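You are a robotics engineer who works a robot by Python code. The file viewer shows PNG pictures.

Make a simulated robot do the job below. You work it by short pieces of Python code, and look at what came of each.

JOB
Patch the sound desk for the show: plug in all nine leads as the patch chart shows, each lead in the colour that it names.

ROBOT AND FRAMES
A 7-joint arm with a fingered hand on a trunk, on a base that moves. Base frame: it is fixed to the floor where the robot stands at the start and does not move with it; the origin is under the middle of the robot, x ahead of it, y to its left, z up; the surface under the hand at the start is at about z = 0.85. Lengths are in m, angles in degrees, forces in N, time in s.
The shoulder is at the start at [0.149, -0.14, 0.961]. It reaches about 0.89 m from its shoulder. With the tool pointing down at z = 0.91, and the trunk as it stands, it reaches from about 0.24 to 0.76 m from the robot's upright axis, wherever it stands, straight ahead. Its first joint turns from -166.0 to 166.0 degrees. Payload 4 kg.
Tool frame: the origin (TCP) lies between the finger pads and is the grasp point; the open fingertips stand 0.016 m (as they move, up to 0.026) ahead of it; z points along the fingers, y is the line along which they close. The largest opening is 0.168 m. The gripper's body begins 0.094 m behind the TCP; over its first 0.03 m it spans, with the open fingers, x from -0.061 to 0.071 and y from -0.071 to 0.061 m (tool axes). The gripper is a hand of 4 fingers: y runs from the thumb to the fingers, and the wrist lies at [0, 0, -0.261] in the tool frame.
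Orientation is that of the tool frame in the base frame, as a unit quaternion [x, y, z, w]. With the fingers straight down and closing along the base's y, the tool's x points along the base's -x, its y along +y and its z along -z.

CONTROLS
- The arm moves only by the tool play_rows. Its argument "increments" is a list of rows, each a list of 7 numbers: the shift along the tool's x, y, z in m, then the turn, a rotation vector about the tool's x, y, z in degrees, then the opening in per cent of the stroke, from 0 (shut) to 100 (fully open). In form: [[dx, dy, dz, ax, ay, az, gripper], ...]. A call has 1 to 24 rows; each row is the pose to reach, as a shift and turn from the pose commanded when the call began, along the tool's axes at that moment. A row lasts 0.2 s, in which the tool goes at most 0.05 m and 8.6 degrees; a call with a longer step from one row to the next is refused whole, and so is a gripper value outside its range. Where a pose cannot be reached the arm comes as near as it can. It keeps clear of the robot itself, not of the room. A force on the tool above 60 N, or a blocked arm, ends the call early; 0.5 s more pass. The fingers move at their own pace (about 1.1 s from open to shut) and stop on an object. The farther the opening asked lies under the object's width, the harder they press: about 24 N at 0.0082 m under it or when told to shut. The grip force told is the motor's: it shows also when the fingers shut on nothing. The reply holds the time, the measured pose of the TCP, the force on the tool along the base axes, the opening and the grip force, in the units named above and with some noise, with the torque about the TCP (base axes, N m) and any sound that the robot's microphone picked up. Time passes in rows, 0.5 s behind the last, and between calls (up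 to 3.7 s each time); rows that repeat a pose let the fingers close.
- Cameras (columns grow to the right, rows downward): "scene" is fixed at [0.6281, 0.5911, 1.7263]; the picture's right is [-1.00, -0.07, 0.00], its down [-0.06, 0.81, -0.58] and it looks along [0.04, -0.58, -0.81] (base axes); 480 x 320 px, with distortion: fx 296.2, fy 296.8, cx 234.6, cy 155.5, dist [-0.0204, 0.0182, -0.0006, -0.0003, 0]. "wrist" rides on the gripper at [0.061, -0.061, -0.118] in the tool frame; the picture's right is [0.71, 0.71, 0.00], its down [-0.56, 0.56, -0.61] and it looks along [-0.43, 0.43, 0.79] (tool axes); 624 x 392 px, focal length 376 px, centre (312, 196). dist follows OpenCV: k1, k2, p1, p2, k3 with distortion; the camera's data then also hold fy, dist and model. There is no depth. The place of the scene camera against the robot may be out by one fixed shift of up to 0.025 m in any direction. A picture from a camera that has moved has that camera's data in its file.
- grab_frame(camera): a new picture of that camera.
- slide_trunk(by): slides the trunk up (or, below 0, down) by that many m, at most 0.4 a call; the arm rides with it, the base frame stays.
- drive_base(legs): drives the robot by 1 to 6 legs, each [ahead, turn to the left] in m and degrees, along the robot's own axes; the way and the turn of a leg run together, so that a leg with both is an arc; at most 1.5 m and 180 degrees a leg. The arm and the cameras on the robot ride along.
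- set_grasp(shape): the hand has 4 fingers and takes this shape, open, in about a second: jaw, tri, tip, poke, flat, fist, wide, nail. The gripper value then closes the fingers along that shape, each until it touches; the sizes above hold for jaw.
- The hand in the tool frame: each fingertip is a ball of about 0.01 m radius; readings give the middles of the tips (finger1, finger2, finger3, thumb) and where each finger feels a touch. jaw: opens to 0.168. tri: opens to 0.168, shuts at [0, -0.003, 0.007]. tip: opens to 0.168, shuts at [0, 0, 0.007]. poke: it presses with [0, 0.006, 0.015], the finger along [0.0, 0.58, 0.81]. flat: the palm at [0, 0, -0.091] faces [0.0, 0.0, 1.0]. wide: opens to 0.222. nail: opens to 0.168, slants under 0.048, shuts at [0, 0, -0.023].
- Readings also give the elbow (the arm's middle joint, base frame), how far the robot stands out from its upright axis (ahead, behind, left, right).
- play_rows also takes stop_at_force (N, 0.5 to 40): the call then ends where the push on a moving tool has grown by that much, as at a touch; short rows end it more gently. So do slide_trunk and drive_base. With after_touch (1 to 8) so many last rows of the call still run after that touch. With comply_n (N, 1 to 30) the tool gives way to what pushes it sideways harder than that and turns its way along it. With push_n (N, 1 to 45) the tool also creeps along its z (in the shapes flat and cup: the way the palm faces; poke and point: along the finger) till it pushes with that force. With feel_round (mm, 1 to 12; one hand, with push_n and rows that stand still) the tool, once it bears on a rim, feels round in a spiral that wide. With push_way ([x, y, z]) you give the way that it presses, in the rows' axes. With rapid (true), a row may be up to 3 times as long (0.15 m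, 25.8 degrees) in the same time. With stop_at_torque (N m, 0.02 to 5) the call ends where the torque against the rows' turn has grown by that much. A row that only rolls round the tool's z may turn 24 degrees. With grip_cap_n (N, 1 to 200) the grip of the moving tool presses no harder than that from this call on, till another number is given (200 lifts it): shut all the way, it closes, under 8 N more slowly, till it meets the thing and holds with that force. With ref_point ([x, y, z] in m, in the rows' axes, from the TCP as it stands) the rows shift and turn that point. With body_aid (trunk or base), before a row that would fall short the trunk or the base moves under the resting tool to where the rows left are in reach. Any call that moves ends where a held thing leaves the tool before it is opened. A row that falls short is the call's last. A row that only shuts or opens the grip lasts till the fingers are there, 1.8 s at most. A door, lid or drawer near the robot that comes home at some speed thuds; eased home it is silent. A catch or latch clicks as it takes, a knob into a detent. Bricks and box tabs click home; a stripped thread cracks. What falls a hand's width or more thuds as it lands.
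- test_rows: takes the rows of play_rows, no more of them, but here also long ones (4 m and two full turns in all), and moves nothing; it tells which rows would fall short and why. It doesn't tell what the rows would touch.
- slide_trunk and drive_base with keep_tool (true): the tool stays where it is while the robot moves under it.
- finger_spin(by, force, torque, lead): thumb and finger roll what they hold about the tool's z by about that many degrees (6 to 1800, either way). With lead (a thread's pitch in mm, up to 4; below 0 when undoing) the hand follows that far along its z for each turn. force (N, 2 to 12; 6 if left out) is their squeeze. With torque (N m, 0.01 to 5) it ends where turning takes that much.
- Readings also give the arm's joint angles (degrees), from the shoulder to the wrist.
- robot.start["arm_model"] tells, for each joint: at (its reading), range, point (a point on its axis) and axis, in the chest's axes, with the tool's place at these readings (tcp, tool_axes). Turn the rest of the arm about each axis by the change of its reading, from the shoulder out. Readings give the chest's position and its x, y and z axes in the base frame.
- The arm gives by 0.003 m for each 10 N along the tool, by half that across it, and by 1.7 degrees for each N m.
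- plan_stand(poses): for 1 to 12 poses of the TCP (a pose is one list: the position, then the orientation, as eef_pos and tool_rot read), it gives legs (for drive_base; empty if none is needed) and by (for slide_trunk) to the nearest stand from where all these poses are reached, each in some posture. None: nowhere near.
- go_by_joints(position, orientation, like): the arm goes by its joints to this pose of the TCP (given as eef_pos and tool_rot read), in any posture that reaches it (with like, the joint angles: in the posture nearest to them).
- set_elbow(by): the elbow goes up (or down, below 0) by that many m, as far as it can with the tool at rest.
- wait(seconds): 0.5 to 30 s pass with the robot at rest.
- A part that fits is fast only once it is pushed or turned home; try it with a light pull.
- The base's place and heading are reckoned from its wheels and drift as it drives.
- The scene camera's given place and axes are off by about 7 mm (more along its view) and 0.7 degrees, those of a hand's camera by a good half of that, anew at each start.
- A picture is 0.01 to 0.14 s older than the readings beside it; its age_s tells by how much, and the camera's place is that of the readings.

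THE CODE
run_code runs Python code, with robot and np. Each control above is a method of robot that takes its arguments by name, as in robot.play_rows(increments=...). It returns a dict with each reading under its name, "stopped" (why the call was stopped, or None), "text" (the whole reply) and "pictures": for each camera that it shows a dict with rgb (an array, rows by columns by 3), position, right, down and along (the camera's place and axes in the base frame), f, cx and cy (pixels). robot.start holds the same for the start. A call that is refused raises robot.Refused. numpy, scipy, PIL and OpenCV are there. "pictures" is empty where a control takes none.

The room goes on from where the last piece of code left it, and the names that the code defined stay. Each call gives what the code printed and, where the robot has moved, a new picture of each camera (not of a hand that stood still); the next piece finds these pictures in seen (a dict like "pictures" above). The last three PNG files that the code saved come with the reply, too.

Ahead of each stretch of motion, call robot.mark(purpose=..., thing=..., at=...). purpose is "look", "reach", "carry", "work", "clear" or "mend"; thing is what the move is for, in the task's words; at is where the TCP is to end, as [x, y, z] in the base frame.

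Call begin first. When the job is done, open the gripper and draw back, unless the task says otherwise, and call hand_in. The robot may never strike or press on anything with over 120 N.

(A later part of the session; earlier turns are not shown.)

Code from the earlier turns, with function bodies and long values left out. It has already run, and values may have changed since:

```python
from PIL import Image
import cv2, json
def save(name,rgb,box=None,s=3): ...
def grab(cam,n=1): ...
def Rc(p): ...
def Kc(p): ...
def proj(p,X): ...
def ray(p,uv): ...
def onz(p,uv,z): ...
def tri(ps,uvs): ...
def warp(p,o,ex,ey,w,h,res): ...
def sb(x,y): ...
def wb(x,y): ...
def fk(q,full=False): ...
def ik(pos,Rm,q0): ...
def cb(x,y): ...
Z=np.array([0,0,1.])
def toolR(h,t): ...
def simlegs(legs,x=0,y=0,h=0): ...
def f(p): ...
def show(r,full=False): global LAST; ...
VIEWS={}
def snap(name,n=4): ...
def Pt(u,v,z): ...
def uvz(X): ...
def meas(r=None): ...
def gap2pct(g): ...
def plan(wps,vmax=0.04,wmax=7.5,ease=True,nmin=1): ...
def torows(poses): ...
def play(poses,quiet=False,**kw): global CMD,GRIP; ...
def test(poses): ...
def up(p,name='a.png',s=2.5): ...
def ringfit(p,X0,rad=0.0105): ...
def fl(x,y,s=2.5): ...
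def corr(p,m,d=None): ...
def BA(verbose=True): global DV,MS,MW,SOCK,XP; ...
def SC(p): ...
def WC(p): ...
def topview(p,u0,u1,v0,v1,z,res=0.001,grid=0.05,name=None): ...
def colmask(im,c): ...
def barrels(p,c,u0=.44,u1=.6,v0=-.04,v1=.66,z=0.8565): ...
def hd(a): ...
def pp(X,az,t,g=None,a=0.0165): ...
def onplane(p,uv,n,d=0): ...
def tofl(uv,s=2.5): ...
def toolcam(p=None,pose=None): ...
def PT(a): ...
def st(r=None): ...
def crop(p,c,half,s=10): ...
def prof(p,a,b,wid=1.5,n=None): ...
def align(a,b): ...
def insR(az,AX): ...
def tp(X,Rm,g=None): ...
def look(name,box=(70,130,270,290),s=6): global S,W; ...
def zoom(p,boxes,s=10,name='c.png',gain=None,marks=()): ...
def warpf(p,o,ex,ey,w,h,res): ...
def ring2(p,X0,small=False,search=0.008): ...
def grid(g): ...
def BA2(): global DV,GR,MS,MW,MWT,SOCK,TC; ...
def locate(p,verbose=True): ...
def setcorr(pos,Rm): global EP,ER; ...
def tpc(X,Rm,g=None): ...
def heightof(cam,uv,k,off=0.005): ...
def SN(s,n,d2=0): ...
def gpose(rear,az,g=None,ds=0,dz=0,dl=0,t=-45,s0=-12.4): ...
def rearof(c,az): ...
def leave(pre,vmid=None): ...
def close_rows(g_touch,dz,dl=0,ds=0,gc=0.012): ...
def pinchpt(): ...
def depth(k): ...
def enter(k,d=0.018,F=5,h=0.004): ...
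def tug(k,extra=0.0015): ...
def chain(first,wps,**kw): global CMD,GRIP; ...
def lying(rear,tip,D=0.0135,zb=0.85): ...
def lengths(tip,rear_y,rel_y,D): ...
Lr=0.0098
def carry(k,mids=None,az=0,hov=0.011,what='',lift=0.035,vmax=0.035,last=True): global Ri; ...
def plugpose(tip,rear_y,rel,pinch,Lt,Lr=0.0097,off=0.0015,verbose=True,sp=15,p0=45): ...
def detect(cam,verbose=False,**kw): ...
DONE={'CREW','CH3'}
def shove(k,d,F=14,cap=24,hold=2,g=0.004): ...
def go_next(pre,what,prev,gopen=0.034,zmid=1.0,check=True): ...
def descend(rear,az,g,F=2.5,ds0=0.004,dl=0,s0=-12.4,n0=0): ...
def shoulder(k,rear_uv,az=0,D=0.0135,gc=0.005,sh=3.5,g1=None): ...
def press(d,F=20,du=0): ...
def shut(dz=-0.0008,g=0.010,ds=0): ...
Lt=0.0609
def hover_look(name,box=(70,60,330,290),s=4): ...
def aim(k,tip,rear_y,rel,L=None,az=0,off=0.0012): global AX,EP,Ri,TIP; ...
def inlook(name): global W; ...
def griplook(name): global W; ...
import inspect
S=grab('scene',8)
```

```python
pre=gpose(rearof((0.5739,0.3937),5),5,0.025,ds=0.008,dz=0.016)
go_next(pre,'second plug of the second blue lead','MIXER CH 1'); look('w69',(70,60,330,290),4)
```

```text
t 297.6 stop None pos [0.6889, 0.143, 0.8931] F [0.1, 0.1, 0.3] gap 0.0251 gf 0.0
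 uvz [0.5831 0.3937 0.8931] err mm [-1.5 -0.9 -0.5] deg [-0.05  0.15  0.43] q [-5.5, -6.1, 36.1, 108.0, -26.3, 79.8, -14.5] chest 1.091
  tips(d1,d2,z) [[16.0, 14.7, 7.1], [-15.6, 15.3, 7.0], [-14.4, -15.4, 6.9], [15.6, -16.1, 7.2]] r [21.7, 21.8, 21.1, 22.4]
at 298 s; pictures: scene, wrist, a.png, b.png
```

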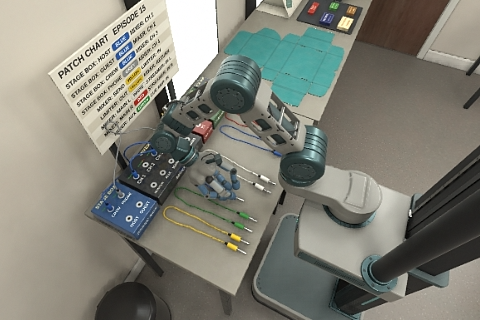

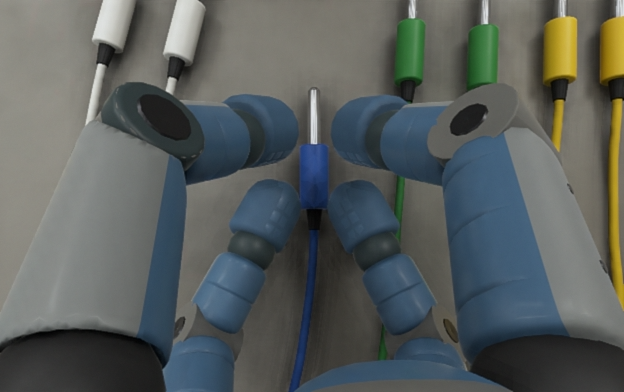

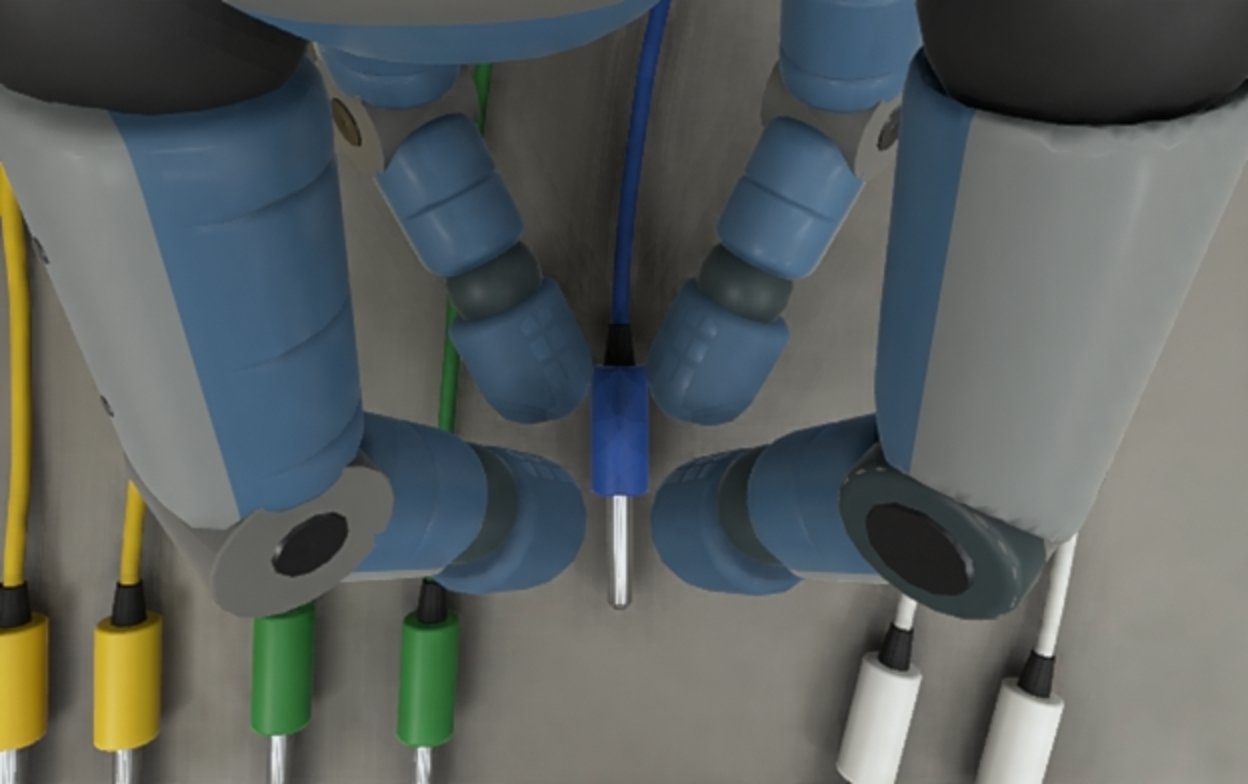

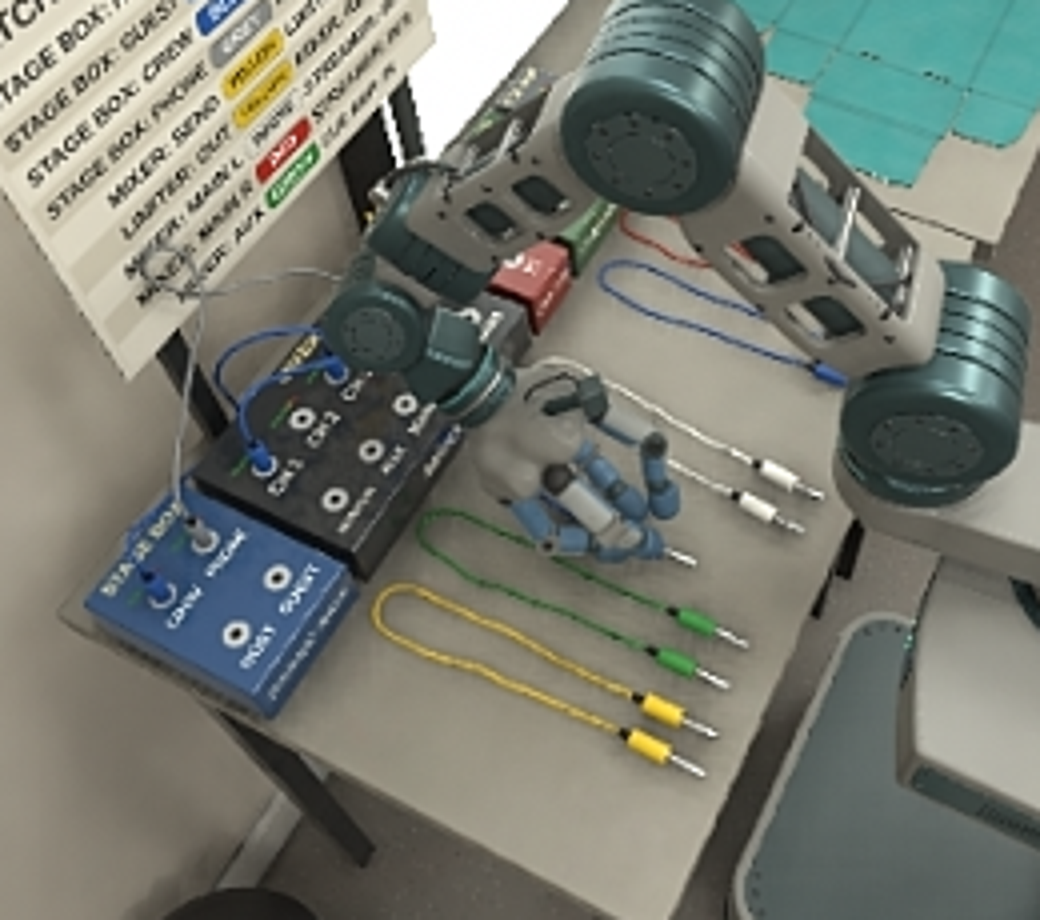

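```python
rear,az=lying((620,366),(620,609),0.0135)
descend(rear,az,0.025,ds0=0.002,s0=-13.2); griplook('w70')
```

```text
rear [0.5925 0.3954] az 5.3 len 0.0612
t 299.5 stop stopped in row 7: the force on the tool changed by as much as was asked; the commanded pose now lies on the row's line, as far along as the tool got pos [0.6834, 0.1417, 0.8763] F [-0.1, -0.1, 2.1] gap 0.0251 gf 0.1
stopped in row 7: the force on the tool changed by as much as was asked; the commanded pose now lies on the row's line, as far along as the tool got
 uvz [0.5785 0.3904 0.8763] err mm [0. 0. 0.] deg [0. 0. 0.] q [-3.8, -8.8, 37.9, 108.9, -23.5, 76.9, -16.9] chest 1.091
  tips(d1,d2,z) [[16.0, 14.7, 7.1], [-15.6, 15.3, 7.0], [-15.0, -14.3, 6.9], [15.6, -16.1, 7.2]] r [21.7, 21.8, 20.7, 22.4]
  touch [None, [-19.5, 10.5, 15.5], [-19.2, -11.1, 14.7], None]
   stopped in row 7 the force on the tool changed by as much as was asked; the commanded pose now lies on the row's line, as far along as the tool got
at 300 s; pictures: scene, wrist, c.png
```

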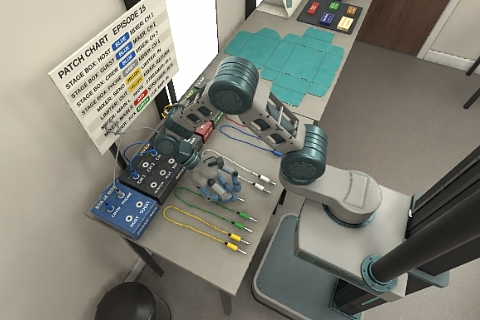

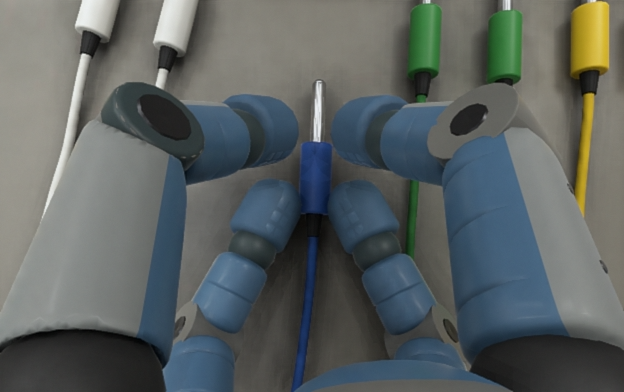

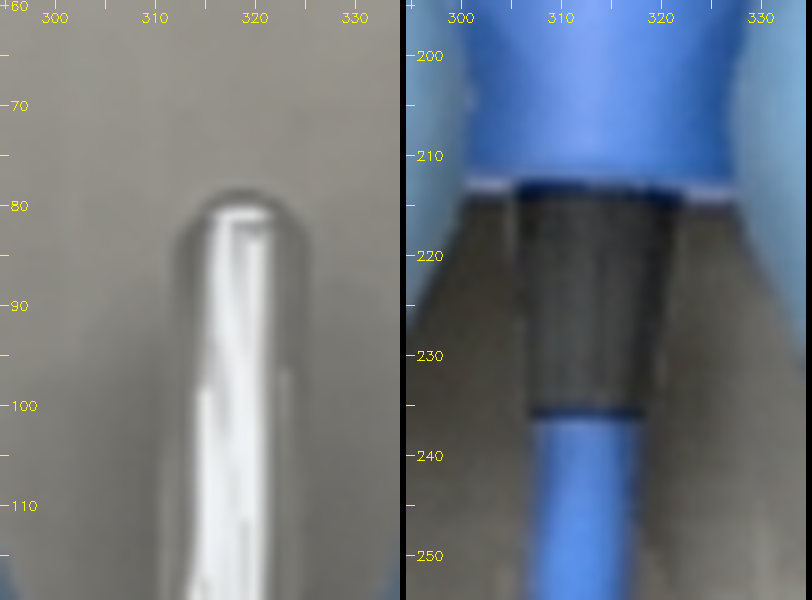

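```python
shut(ds=-0.0022); griplook('w71')
```

```text
t 305.8 stop None pos [0.6818, 0.1429, 0.8758] F [0.7, 0.3, -0.3] gap 0.0185 gf 11.6
 uvz [0.5766 0.3909 0.8758] err mm [0.3 0.7 0.3] deg [0. 0. 0.] q [-3.7, -9.0, 37.7, 109.4, -23.3, 76.5, -16.9] chest 1.091
  tips(d1,d2,z) [[5.7, 6.0, 2.3], [-11.8, 11.7, 6.5], [-13.4, -12.9, 6.6], [8.1, -7.5, 2.0]] r [8.3, 16.6, 18.6, 11.0]
  touch [None, [-13.9, 5.7, 6.6], [-14.6, -6.6, 6.6], None]
   mean force [0.28, -0.2, -0.06]
at 306 s; pictures: scene, wrist, c.png
```

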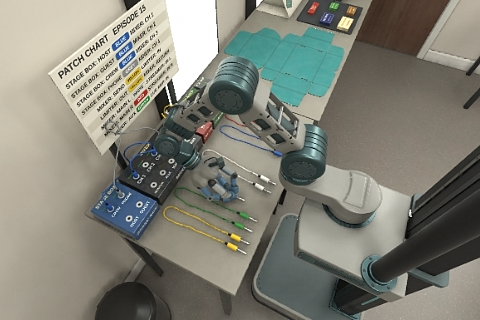

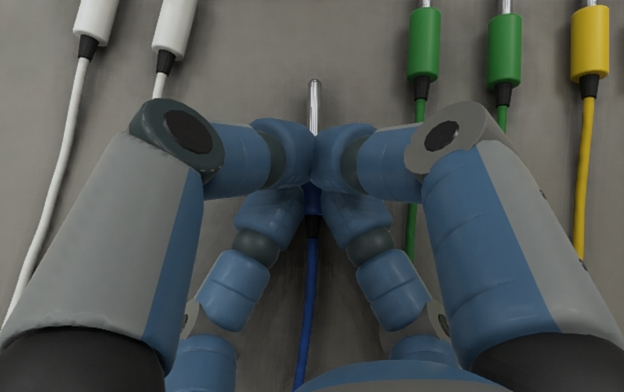

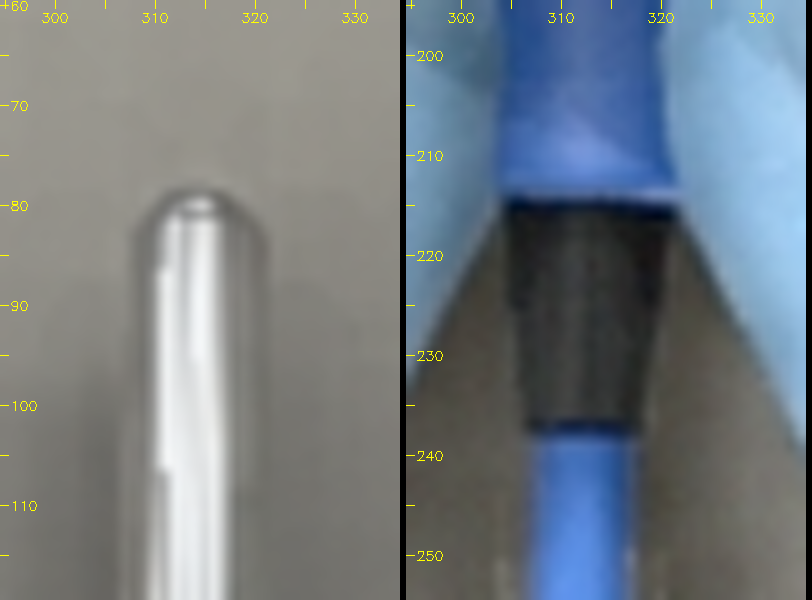

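```python
TIP,AX=plugpose((314.5,78),214.3,(312.2,237.5),pinchpt(),Lt,Lr,off=0.0015,sp=3)
carry('HOST',mids=[(0.495,0.47,0.99,-18),(0.56,0.62,1.01,10),(0.71,0.65,0.975,36)],what='second plug of the second blue lead',hov=0.010); hover_look('w72')
```

```text
rear [-20.2  -0.4   3.3] pitch,yaw [44.9  0.5] sd [0.5 0.1 0.6 0.6 0.2] tip [22.8  0.1 46.5] pinch from rear 6.5 res [ 0.  -0.1 -0.  -1.1  1.3  0.6 -0. ]
t 312.3 stop None pos [0.9545, 0.2761, 0.9633] F [0.5, 0.1, 0.0] gap 0.0169 gf 11.9
 uvz [0.7783 0.6176 0.9633] err mm [-0.1  2.8 -1.4] deg [-0.09  0.05  0.1 ] q [-33.9, -21.9, 17.9, 120.9, 36.6, 9.9, -6.4] chest 1.091
  tips(d1,d2,z) [[5.7, 6.0, 2.3], [-10.3, 11.0, 4.5], [-13.4, -12.9, 6.6], [8.1, -7.5, 2.0]] r [8.3, 15.0, 18.6, 11.0]
  touch [None, [-12.4, 5.9, 7.1], [-15.4, -6.6, 8.1], None]
at 313 s; pictures: scene, wrist, a.png, b.png, c.png
```

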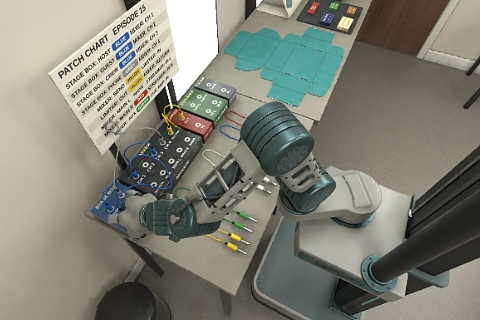

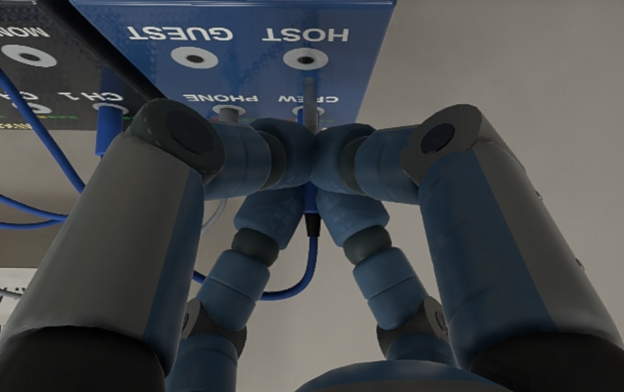

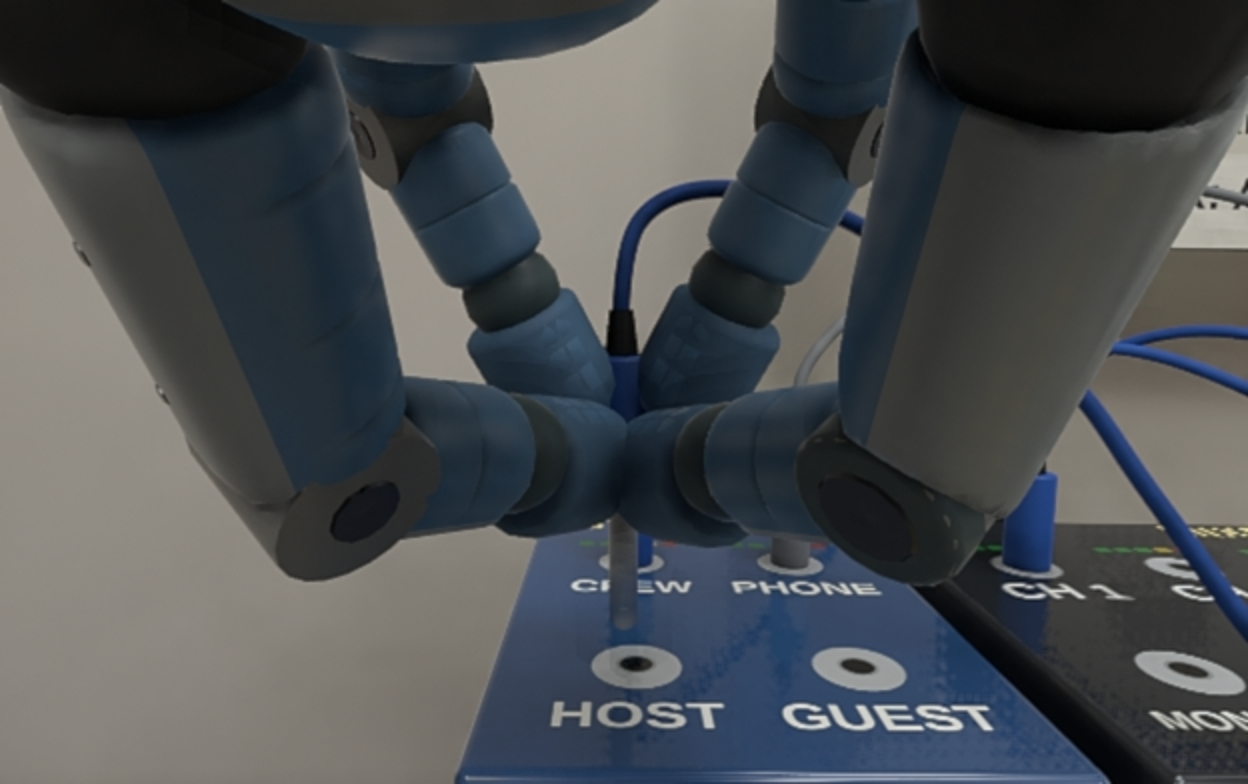

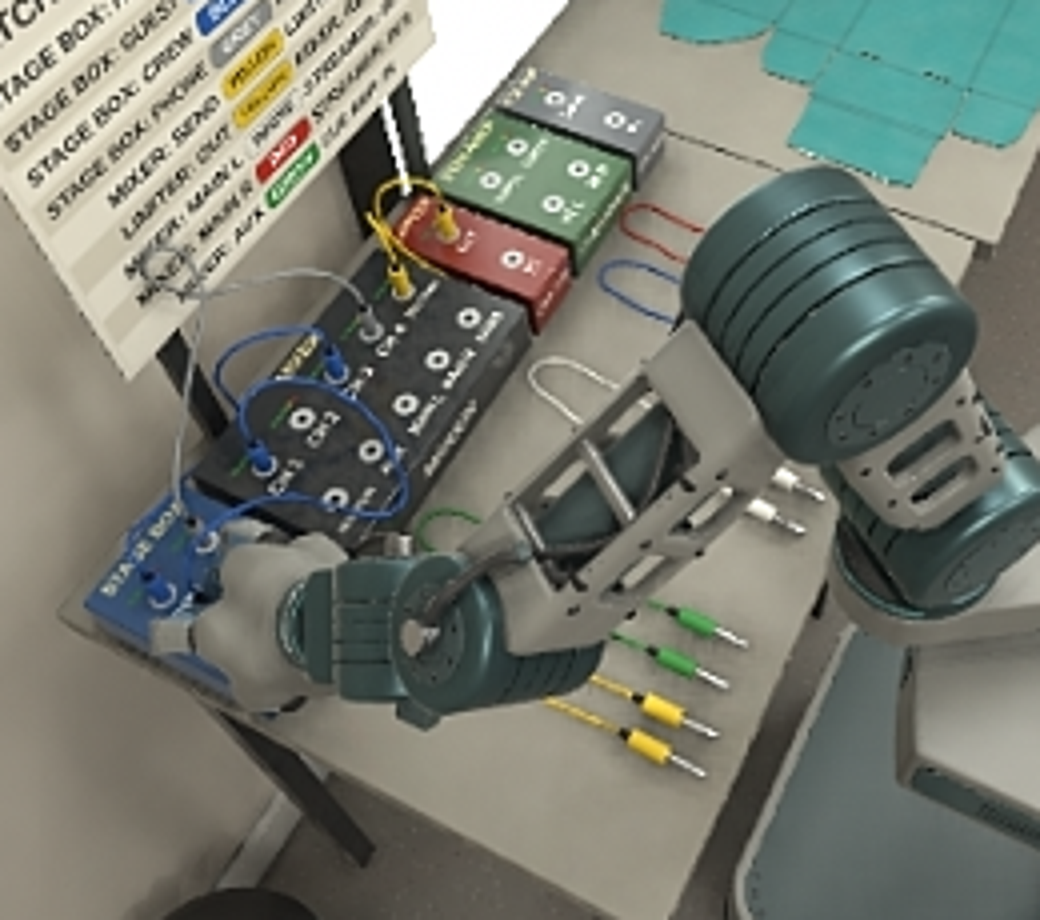

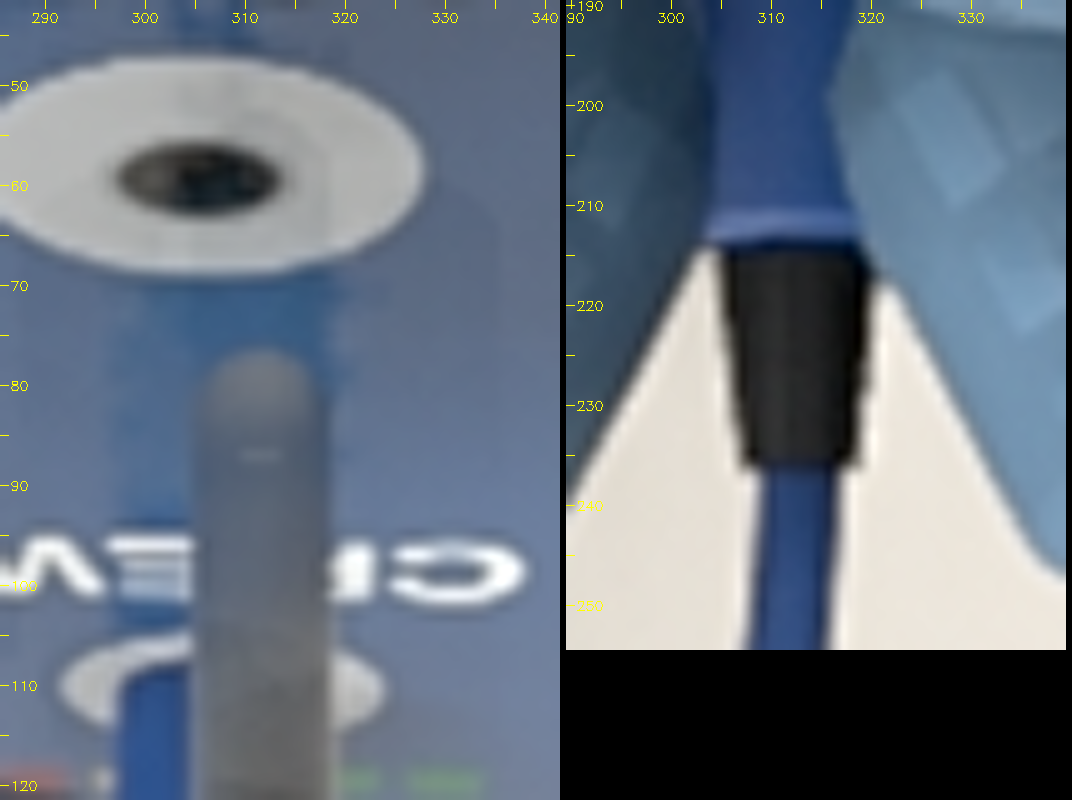

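```python
aim('HOST',(311.6,76.3),213.3,(313,236)); enter('HOST',d=0.013,F=5); inlook('w73')
```

```text
rear [-20.   -0.3   4.1] pitch,yaw [45.7 -0.9] sd [0.5 0.1 0.6 0.7 0.2] tip [23.6 -1.2 46.6] pinch from rear 6.9 res [-0.  -0.2  0.  -1.5  1.7  0.8  0. ]
 seen ['HOST', 'GUEST'] d [-0.19 -0.87  0.27  0.03 -0.03 -0.07] res 0.02 true-CMD mm [-1.   4.4 -0.6] deg [-0.08  0.04  0.11]
tip-socket [-1.4  3.   8.9] axis [-0.0148 -0.0245 -0.9996]
t 315.0 stop None pos [0.9532, 0.275, 0.9427] F [-0.4, -0.1, 2.4] gap 0.0161 gf 11.7
 uvz [0.7776 0.6161 0.9427] err mm [-1.6  3.5  0.1] deg [-0.22  0.06  0.37] q [-33.5, -22.1, 20.4, 123.6, 36.0, 4.3, -2.4] chest 1.0911
  tips(d1,d2,z) [[6.5, 6.1, 3.1], [-10.3, 11.0, 4.5], [-13.4, -12.9, 6.6], [8.1, -7.5, 2.0]] r [8.9, 15.0, 18.6, 11.0]
  touch [None, [-11.7, 5.4, 7.8], [-14.7, -8.3, 8.1], None]
depth 12.3
at 315 s; pictures: scene, wrist, c.png
```

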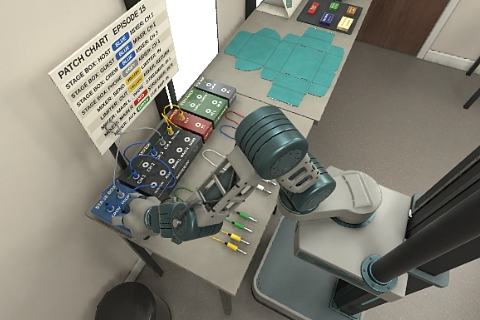

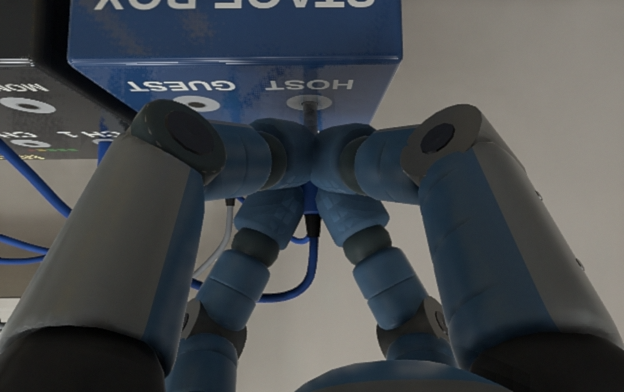

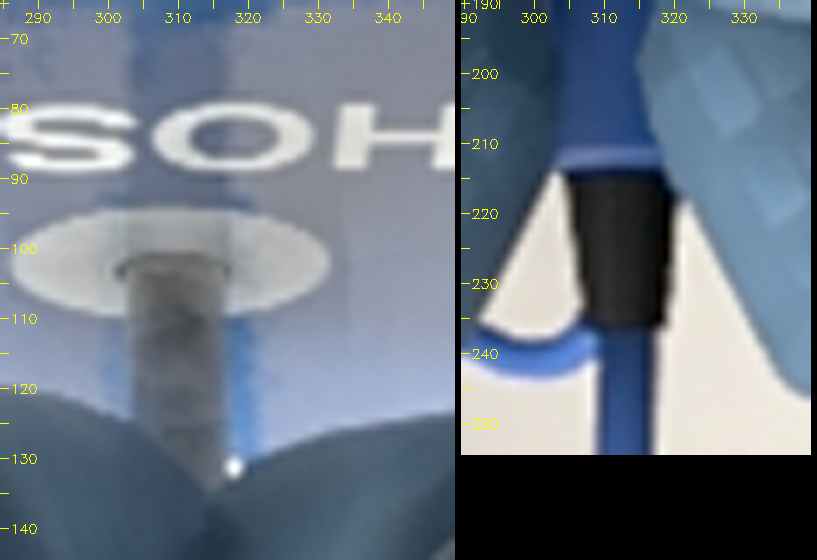

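```python
shove('HOST',0.026,F=18,hold=1)
```

```text
t 324.3 stop None pos [0.9542, 0.2731, 0.9228] F [-1.9, -0.6, 12.4] gap 0.0155 gf 23.9
 uvz [0.7792 0.6148 0.9228] err mm [0.1 2.1 6.2] deg [-0.34 -0.9   0.19] q [-33.6, -22.1, 24.3, 124.3, 36.4, 0.1, 0.5] chest 1.0915
  tips(d1,d2,z) [[5.5, 5.4, 2.0], [-9.2, 9.2, 5.0], [-13.1, -13.1, 6.1], [7.1, -7.2, 4.5]] r [7.7, 13.0, 18.5, 10.1]
  touch [None, [-12.2, 5.7, 8.4], [-14.2, -7.1, 7.9], None]
   heard snap
depth 31.9
at 324 s; pictures: scene, wrist
```

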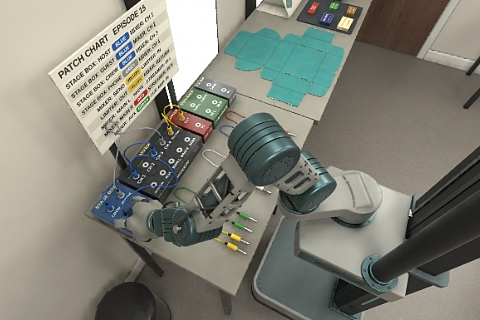

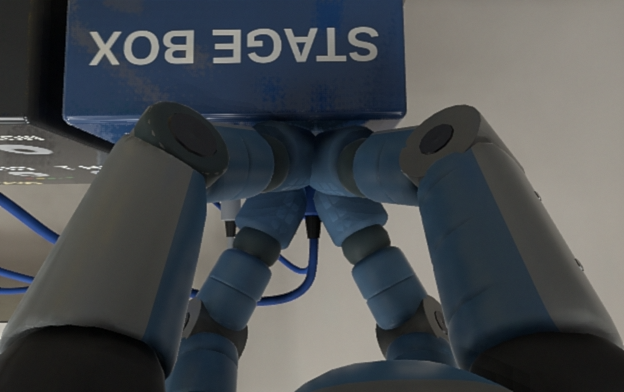

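```python
tug('HOST',0.004)
ok=LAST['wrist_force'][2]<-1.5 and depth('HOST')>28.5
print(ok)
if ok:
    DONE.add('HOST')
    pre=gpose(rearof((0.5016,0.1692),1),1,0.025,ds=0.008,dz=0.016)
    go_next(pre,'first plug of the third blue lead','STAGE BOX HOST'); look('w74',(70,60,330,290),4)
```

```text
t 325.2 stop None pos [0.953, 0.2732, 0.925] F [0.1, -1.1, -6.6] gap 0.0155 gf 23.9
 uvz [0.7781 0.6144 0.925 ] err mm [-1.1  1.7 -2.3] deg [-0.18  0.45  0.22] q [-33.4, -22.0, 23.3, 123.7, 35.6, 2.1, -0.8] chest 1.091
  tips(d1,d2,z) [[5.5, 5.4, 2.0], [-9.2, 9.2, 5.0], [-13.1, -13.1, 6.1], [7.1, -7.2, 4.5]] r [7.7, 13.0, 18.5, 10.1]
  touch [None, [-12.4, 4.7, 9.3], [-14.0, -7.2, 7.8], None]
depth 30.1
True
t 332.0 stop None pos [0.5399, -0.0382, 0.8952] F [0.3, -0.2, -0.1] gap 0.026 gf 0.1
 uvz [0.514  0.1695 0.8952] err mm [1.6 0.1 1.6] deg [-0.28  0.14  0.29] q [27.5, -23.9, 25.5, 125.9, 12.5, 73.1, -60.2] chest 1.0903
  tips(d1,d2,z) [[15.6, 15.1, 6.0], [-15.7, 15.8, 5.7], [-16.2, -15.2, 5.4], [15.6, -15.4, 6.9]] r [21.7, 22.3, 22.2, 21.9]
at 332 s; pictures: scene, wrist, a.png, b.png
```

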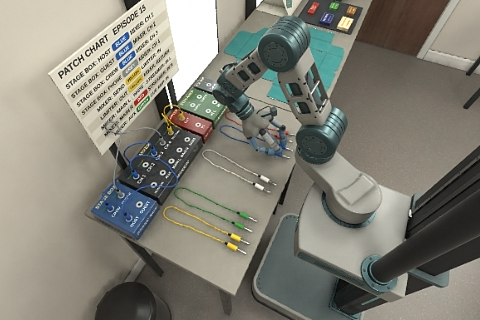

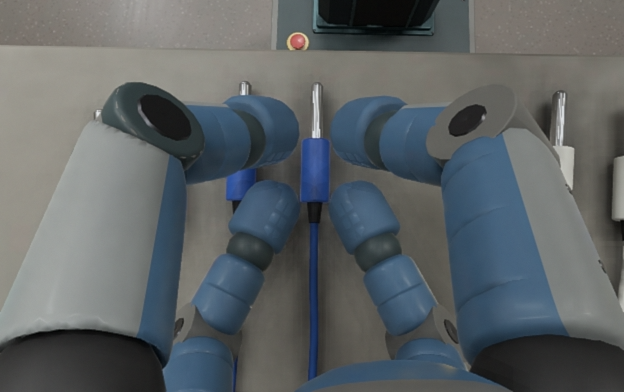

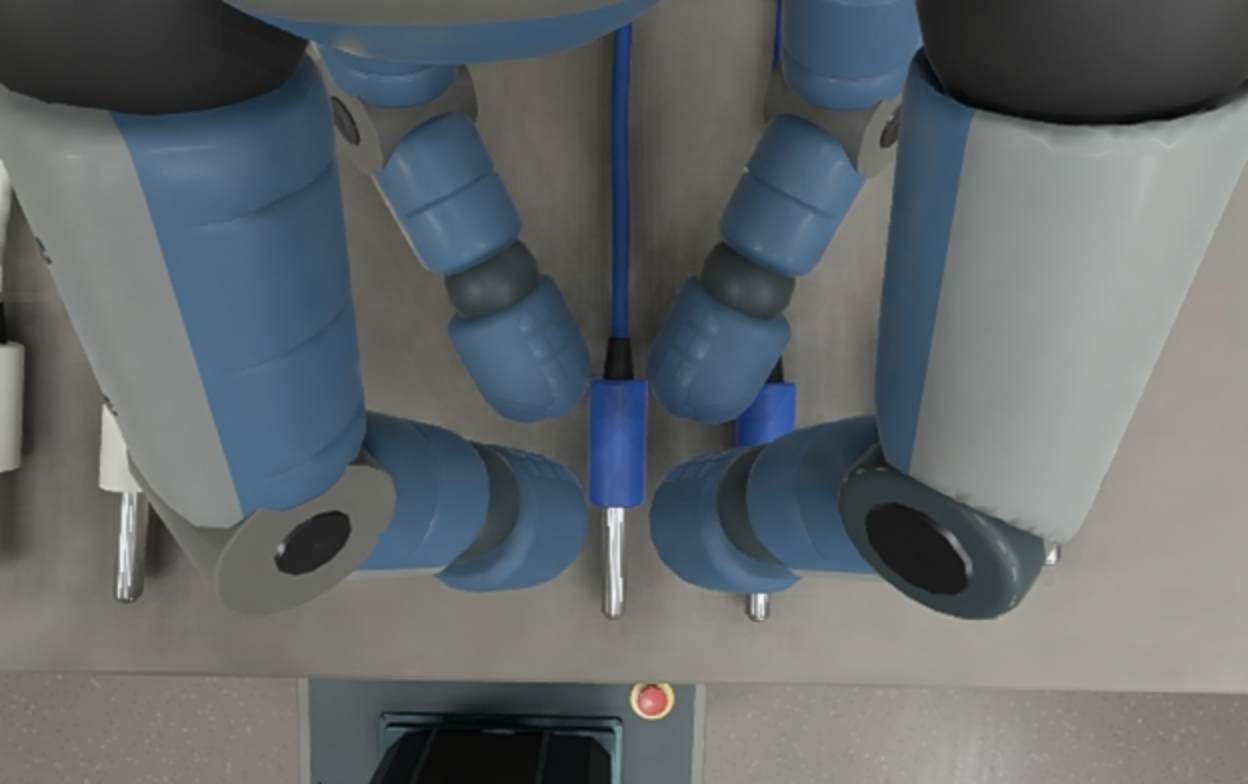

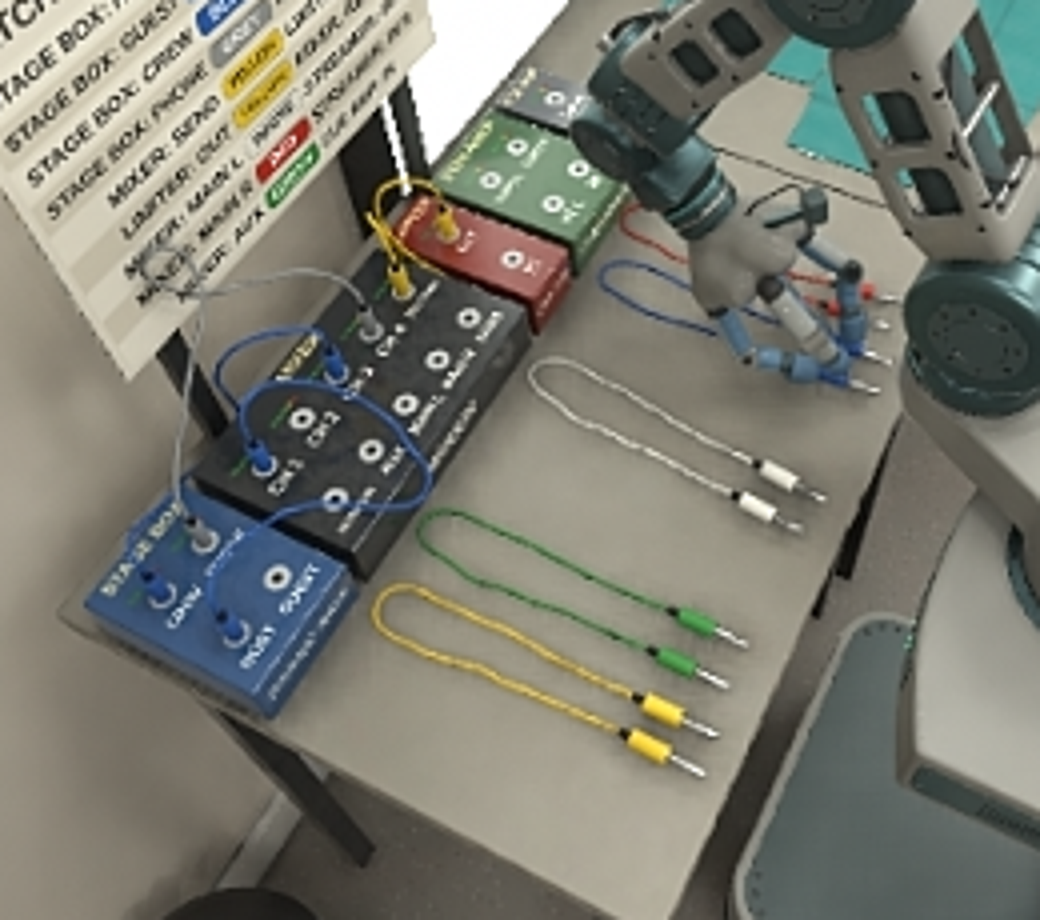

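```python
rear,az=lying((618.3,379),(612.5,619),0.0135)
descend(rear,az,0.025,ds0=0.002,s0=-13.4); griplook('w75')
S=grab('scene',10)
im=np.clip(SC(S)['rgb'],0,255).astype(np.uint8) if isinstance(SC(S),dict) else None
print(type(S), type(SC(S)))
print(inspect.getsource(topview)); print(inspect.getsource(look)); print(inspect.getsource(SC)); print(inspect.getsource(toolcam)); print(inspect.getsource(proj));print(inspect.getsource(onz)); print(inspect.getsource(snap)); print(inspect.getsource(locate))
```

```text
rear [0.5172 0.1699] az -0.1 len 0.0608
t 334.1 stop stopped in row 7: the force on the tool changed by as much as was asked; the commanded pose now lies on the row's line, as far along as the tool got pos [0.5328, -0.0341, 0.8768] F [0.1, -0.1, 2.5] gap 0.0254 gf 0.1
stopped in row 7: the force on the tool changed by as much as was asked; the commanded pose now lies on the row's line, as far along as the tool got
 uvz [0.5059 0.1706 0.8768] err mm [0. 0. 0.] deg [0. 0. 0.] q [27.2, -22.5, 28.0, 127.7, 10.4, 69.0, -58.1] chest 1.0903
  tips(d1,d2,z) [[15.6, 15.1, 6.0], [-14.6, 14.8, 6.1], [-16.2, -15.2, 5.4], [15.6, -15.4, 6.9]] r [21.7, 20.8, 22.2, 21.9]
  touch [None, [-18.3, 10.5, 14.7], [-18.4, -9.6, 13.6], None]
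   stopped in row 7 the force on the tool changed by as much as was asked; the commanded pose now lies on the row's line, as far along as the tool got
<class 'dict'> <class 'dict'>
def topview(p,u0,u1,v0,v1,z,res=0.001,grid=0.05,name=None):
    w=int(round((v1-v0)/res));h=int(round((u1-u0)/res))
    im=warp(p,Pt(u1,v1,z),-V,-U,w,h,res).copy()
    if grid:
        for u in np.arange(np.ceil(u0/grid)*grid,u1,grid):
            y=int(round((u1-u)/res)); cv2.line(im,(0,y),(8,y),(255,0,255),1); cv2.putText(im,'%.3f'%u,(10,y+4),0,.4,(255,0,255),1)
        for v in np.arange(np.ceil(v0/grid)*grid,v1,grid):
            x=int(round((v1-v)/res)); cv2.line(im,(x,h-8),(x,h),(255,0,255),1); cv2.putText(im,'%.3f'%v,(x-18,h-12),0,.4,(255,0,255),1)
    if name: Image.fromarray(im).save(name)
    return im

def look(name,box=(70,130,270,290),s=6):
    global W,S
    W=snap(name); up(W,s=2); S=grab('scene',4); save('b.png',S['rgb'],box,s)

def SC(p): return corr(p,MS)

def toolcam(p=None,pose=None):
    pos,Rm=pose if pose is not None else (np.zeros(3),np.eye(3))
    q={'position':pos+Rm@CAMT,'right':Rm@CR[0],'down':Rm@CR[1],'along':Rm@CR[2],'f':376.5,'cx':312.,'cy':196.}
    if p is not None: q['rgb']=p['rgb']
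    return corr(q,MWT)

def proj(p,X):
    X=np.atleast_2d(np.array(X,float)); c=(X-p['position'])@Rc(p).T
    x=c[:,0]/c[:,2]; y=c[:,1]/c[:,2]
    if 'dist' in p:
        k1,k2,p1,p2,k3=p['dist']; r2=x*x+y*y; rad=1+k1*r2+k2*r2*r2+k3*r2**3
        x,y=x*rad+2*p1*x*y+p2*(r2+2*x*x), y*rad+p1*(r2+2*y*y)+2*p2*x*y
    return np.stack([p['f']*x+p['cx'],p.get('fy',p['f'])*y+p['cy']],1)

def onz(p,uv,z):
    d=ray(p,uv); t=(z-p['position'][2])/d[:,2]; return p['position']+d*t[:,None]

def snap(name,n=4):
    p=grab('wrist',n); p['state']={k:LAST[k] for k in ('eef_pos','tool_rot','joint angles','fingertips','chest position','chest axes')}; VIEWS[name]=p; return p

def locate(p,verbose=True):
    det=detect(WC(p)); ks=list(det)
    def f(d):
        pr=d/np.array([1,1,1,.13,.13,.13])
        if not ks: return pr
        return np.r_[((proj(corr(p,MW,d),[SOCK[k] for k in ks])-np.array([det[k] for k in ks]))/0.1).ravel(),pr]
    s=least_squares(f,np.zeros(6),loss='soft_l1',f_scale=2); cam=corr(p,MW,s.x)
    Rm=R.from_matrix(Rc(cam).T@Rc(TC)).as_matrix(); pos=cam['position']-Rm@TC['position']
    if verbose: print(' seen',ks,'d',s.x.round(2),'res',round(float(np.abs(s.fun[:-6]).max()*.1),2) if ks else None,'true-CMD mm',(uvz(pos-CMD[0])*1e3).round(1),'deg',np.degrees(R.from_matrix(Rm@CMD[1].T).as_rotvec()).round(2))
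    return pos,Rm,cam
at 334 s; pictures: scene, wrist, c.png
```

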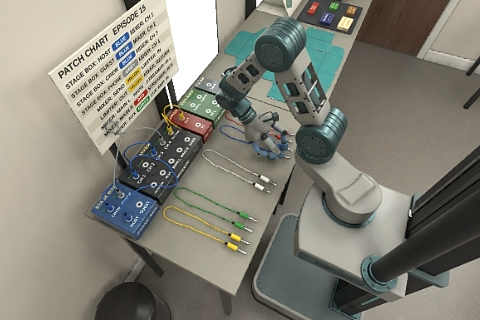

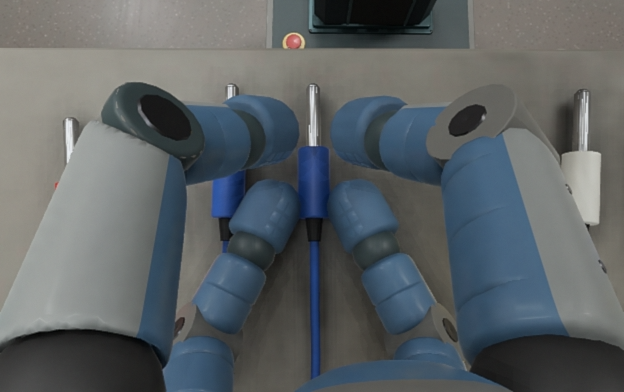

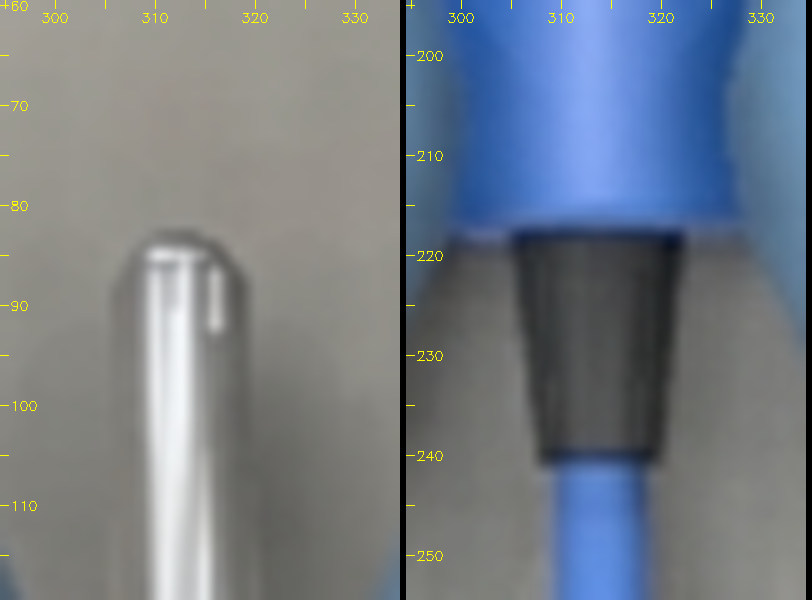

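```python
shut(); griplook('w76')
def overlay(p,box,s,keys,name,flip=False,hs=(0,0.02,0.04,0.06,0.08,0.1)):
    x0,y0,x1,y1=box
    im=cv2.resize(np.clip(p['rgb'][y0:y1,x0:x1],0,255).astype(np.uint8),None,fx=s,fy=s,interpolation=cv2.INTER_CUBIC)
    for k in keys:
        for h in hs:
            a=(proj(p,SOCK[k]+h*Z)[0]-[x0,y0]+.5)*s-.5
            cv2.circle(im,(int(a[0]),int(a[1])),3,(255,0,0),-1)
    if flip: im=im[::-1,::-1]
    Image.fromarray(np.ascontiguousarray(im)).save(name)
overlay(SC(S),(90,120,200,230),9,['CH1','CH2','CH3','GUEST','HOST','AUX','MAINL'],'a.png')
pos,Rm,cam=locate(VIEWS['w72'],False); cam['rgb']=VIEWS['w72']['rgb']
overlay(cam,(0,0,400,330),3,['CH1','CH2','CH3','GUEST','AUX'],'b.png',flip=True)
```

```text
t 339.9 stop None pos [0.5317, -0.0334, 0.875] F [0.4, 0.1, -0.8] gap 0.0181 gf 12.1
 uvz [0.5046 0.1709 0.875 ] err mm [-1.3  0.2 -1. ] deg [0. 0. 0.] q [27.1, -22.5, 28.2, 127.7, 10.4, 68.9, -58.1] chest 1.0903
  tips(d1,d2,z) [[7.1, 6.3, 2.4], [-11.9, 12.3, 6.5], [-12.4, -13.1, 6.1], [8.1, -7.7, 3.6]] r [9.5, 17.1, 18.0, 11.2]
  touch [None, [-13.9, 6.6, 7.0], [-13.9, -8.0, 7.7], None]
   mean force [-0.1, 0.05, -0.2]
at 340 s; pictures: scene, wrist, c.png, a.png, b.png
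```

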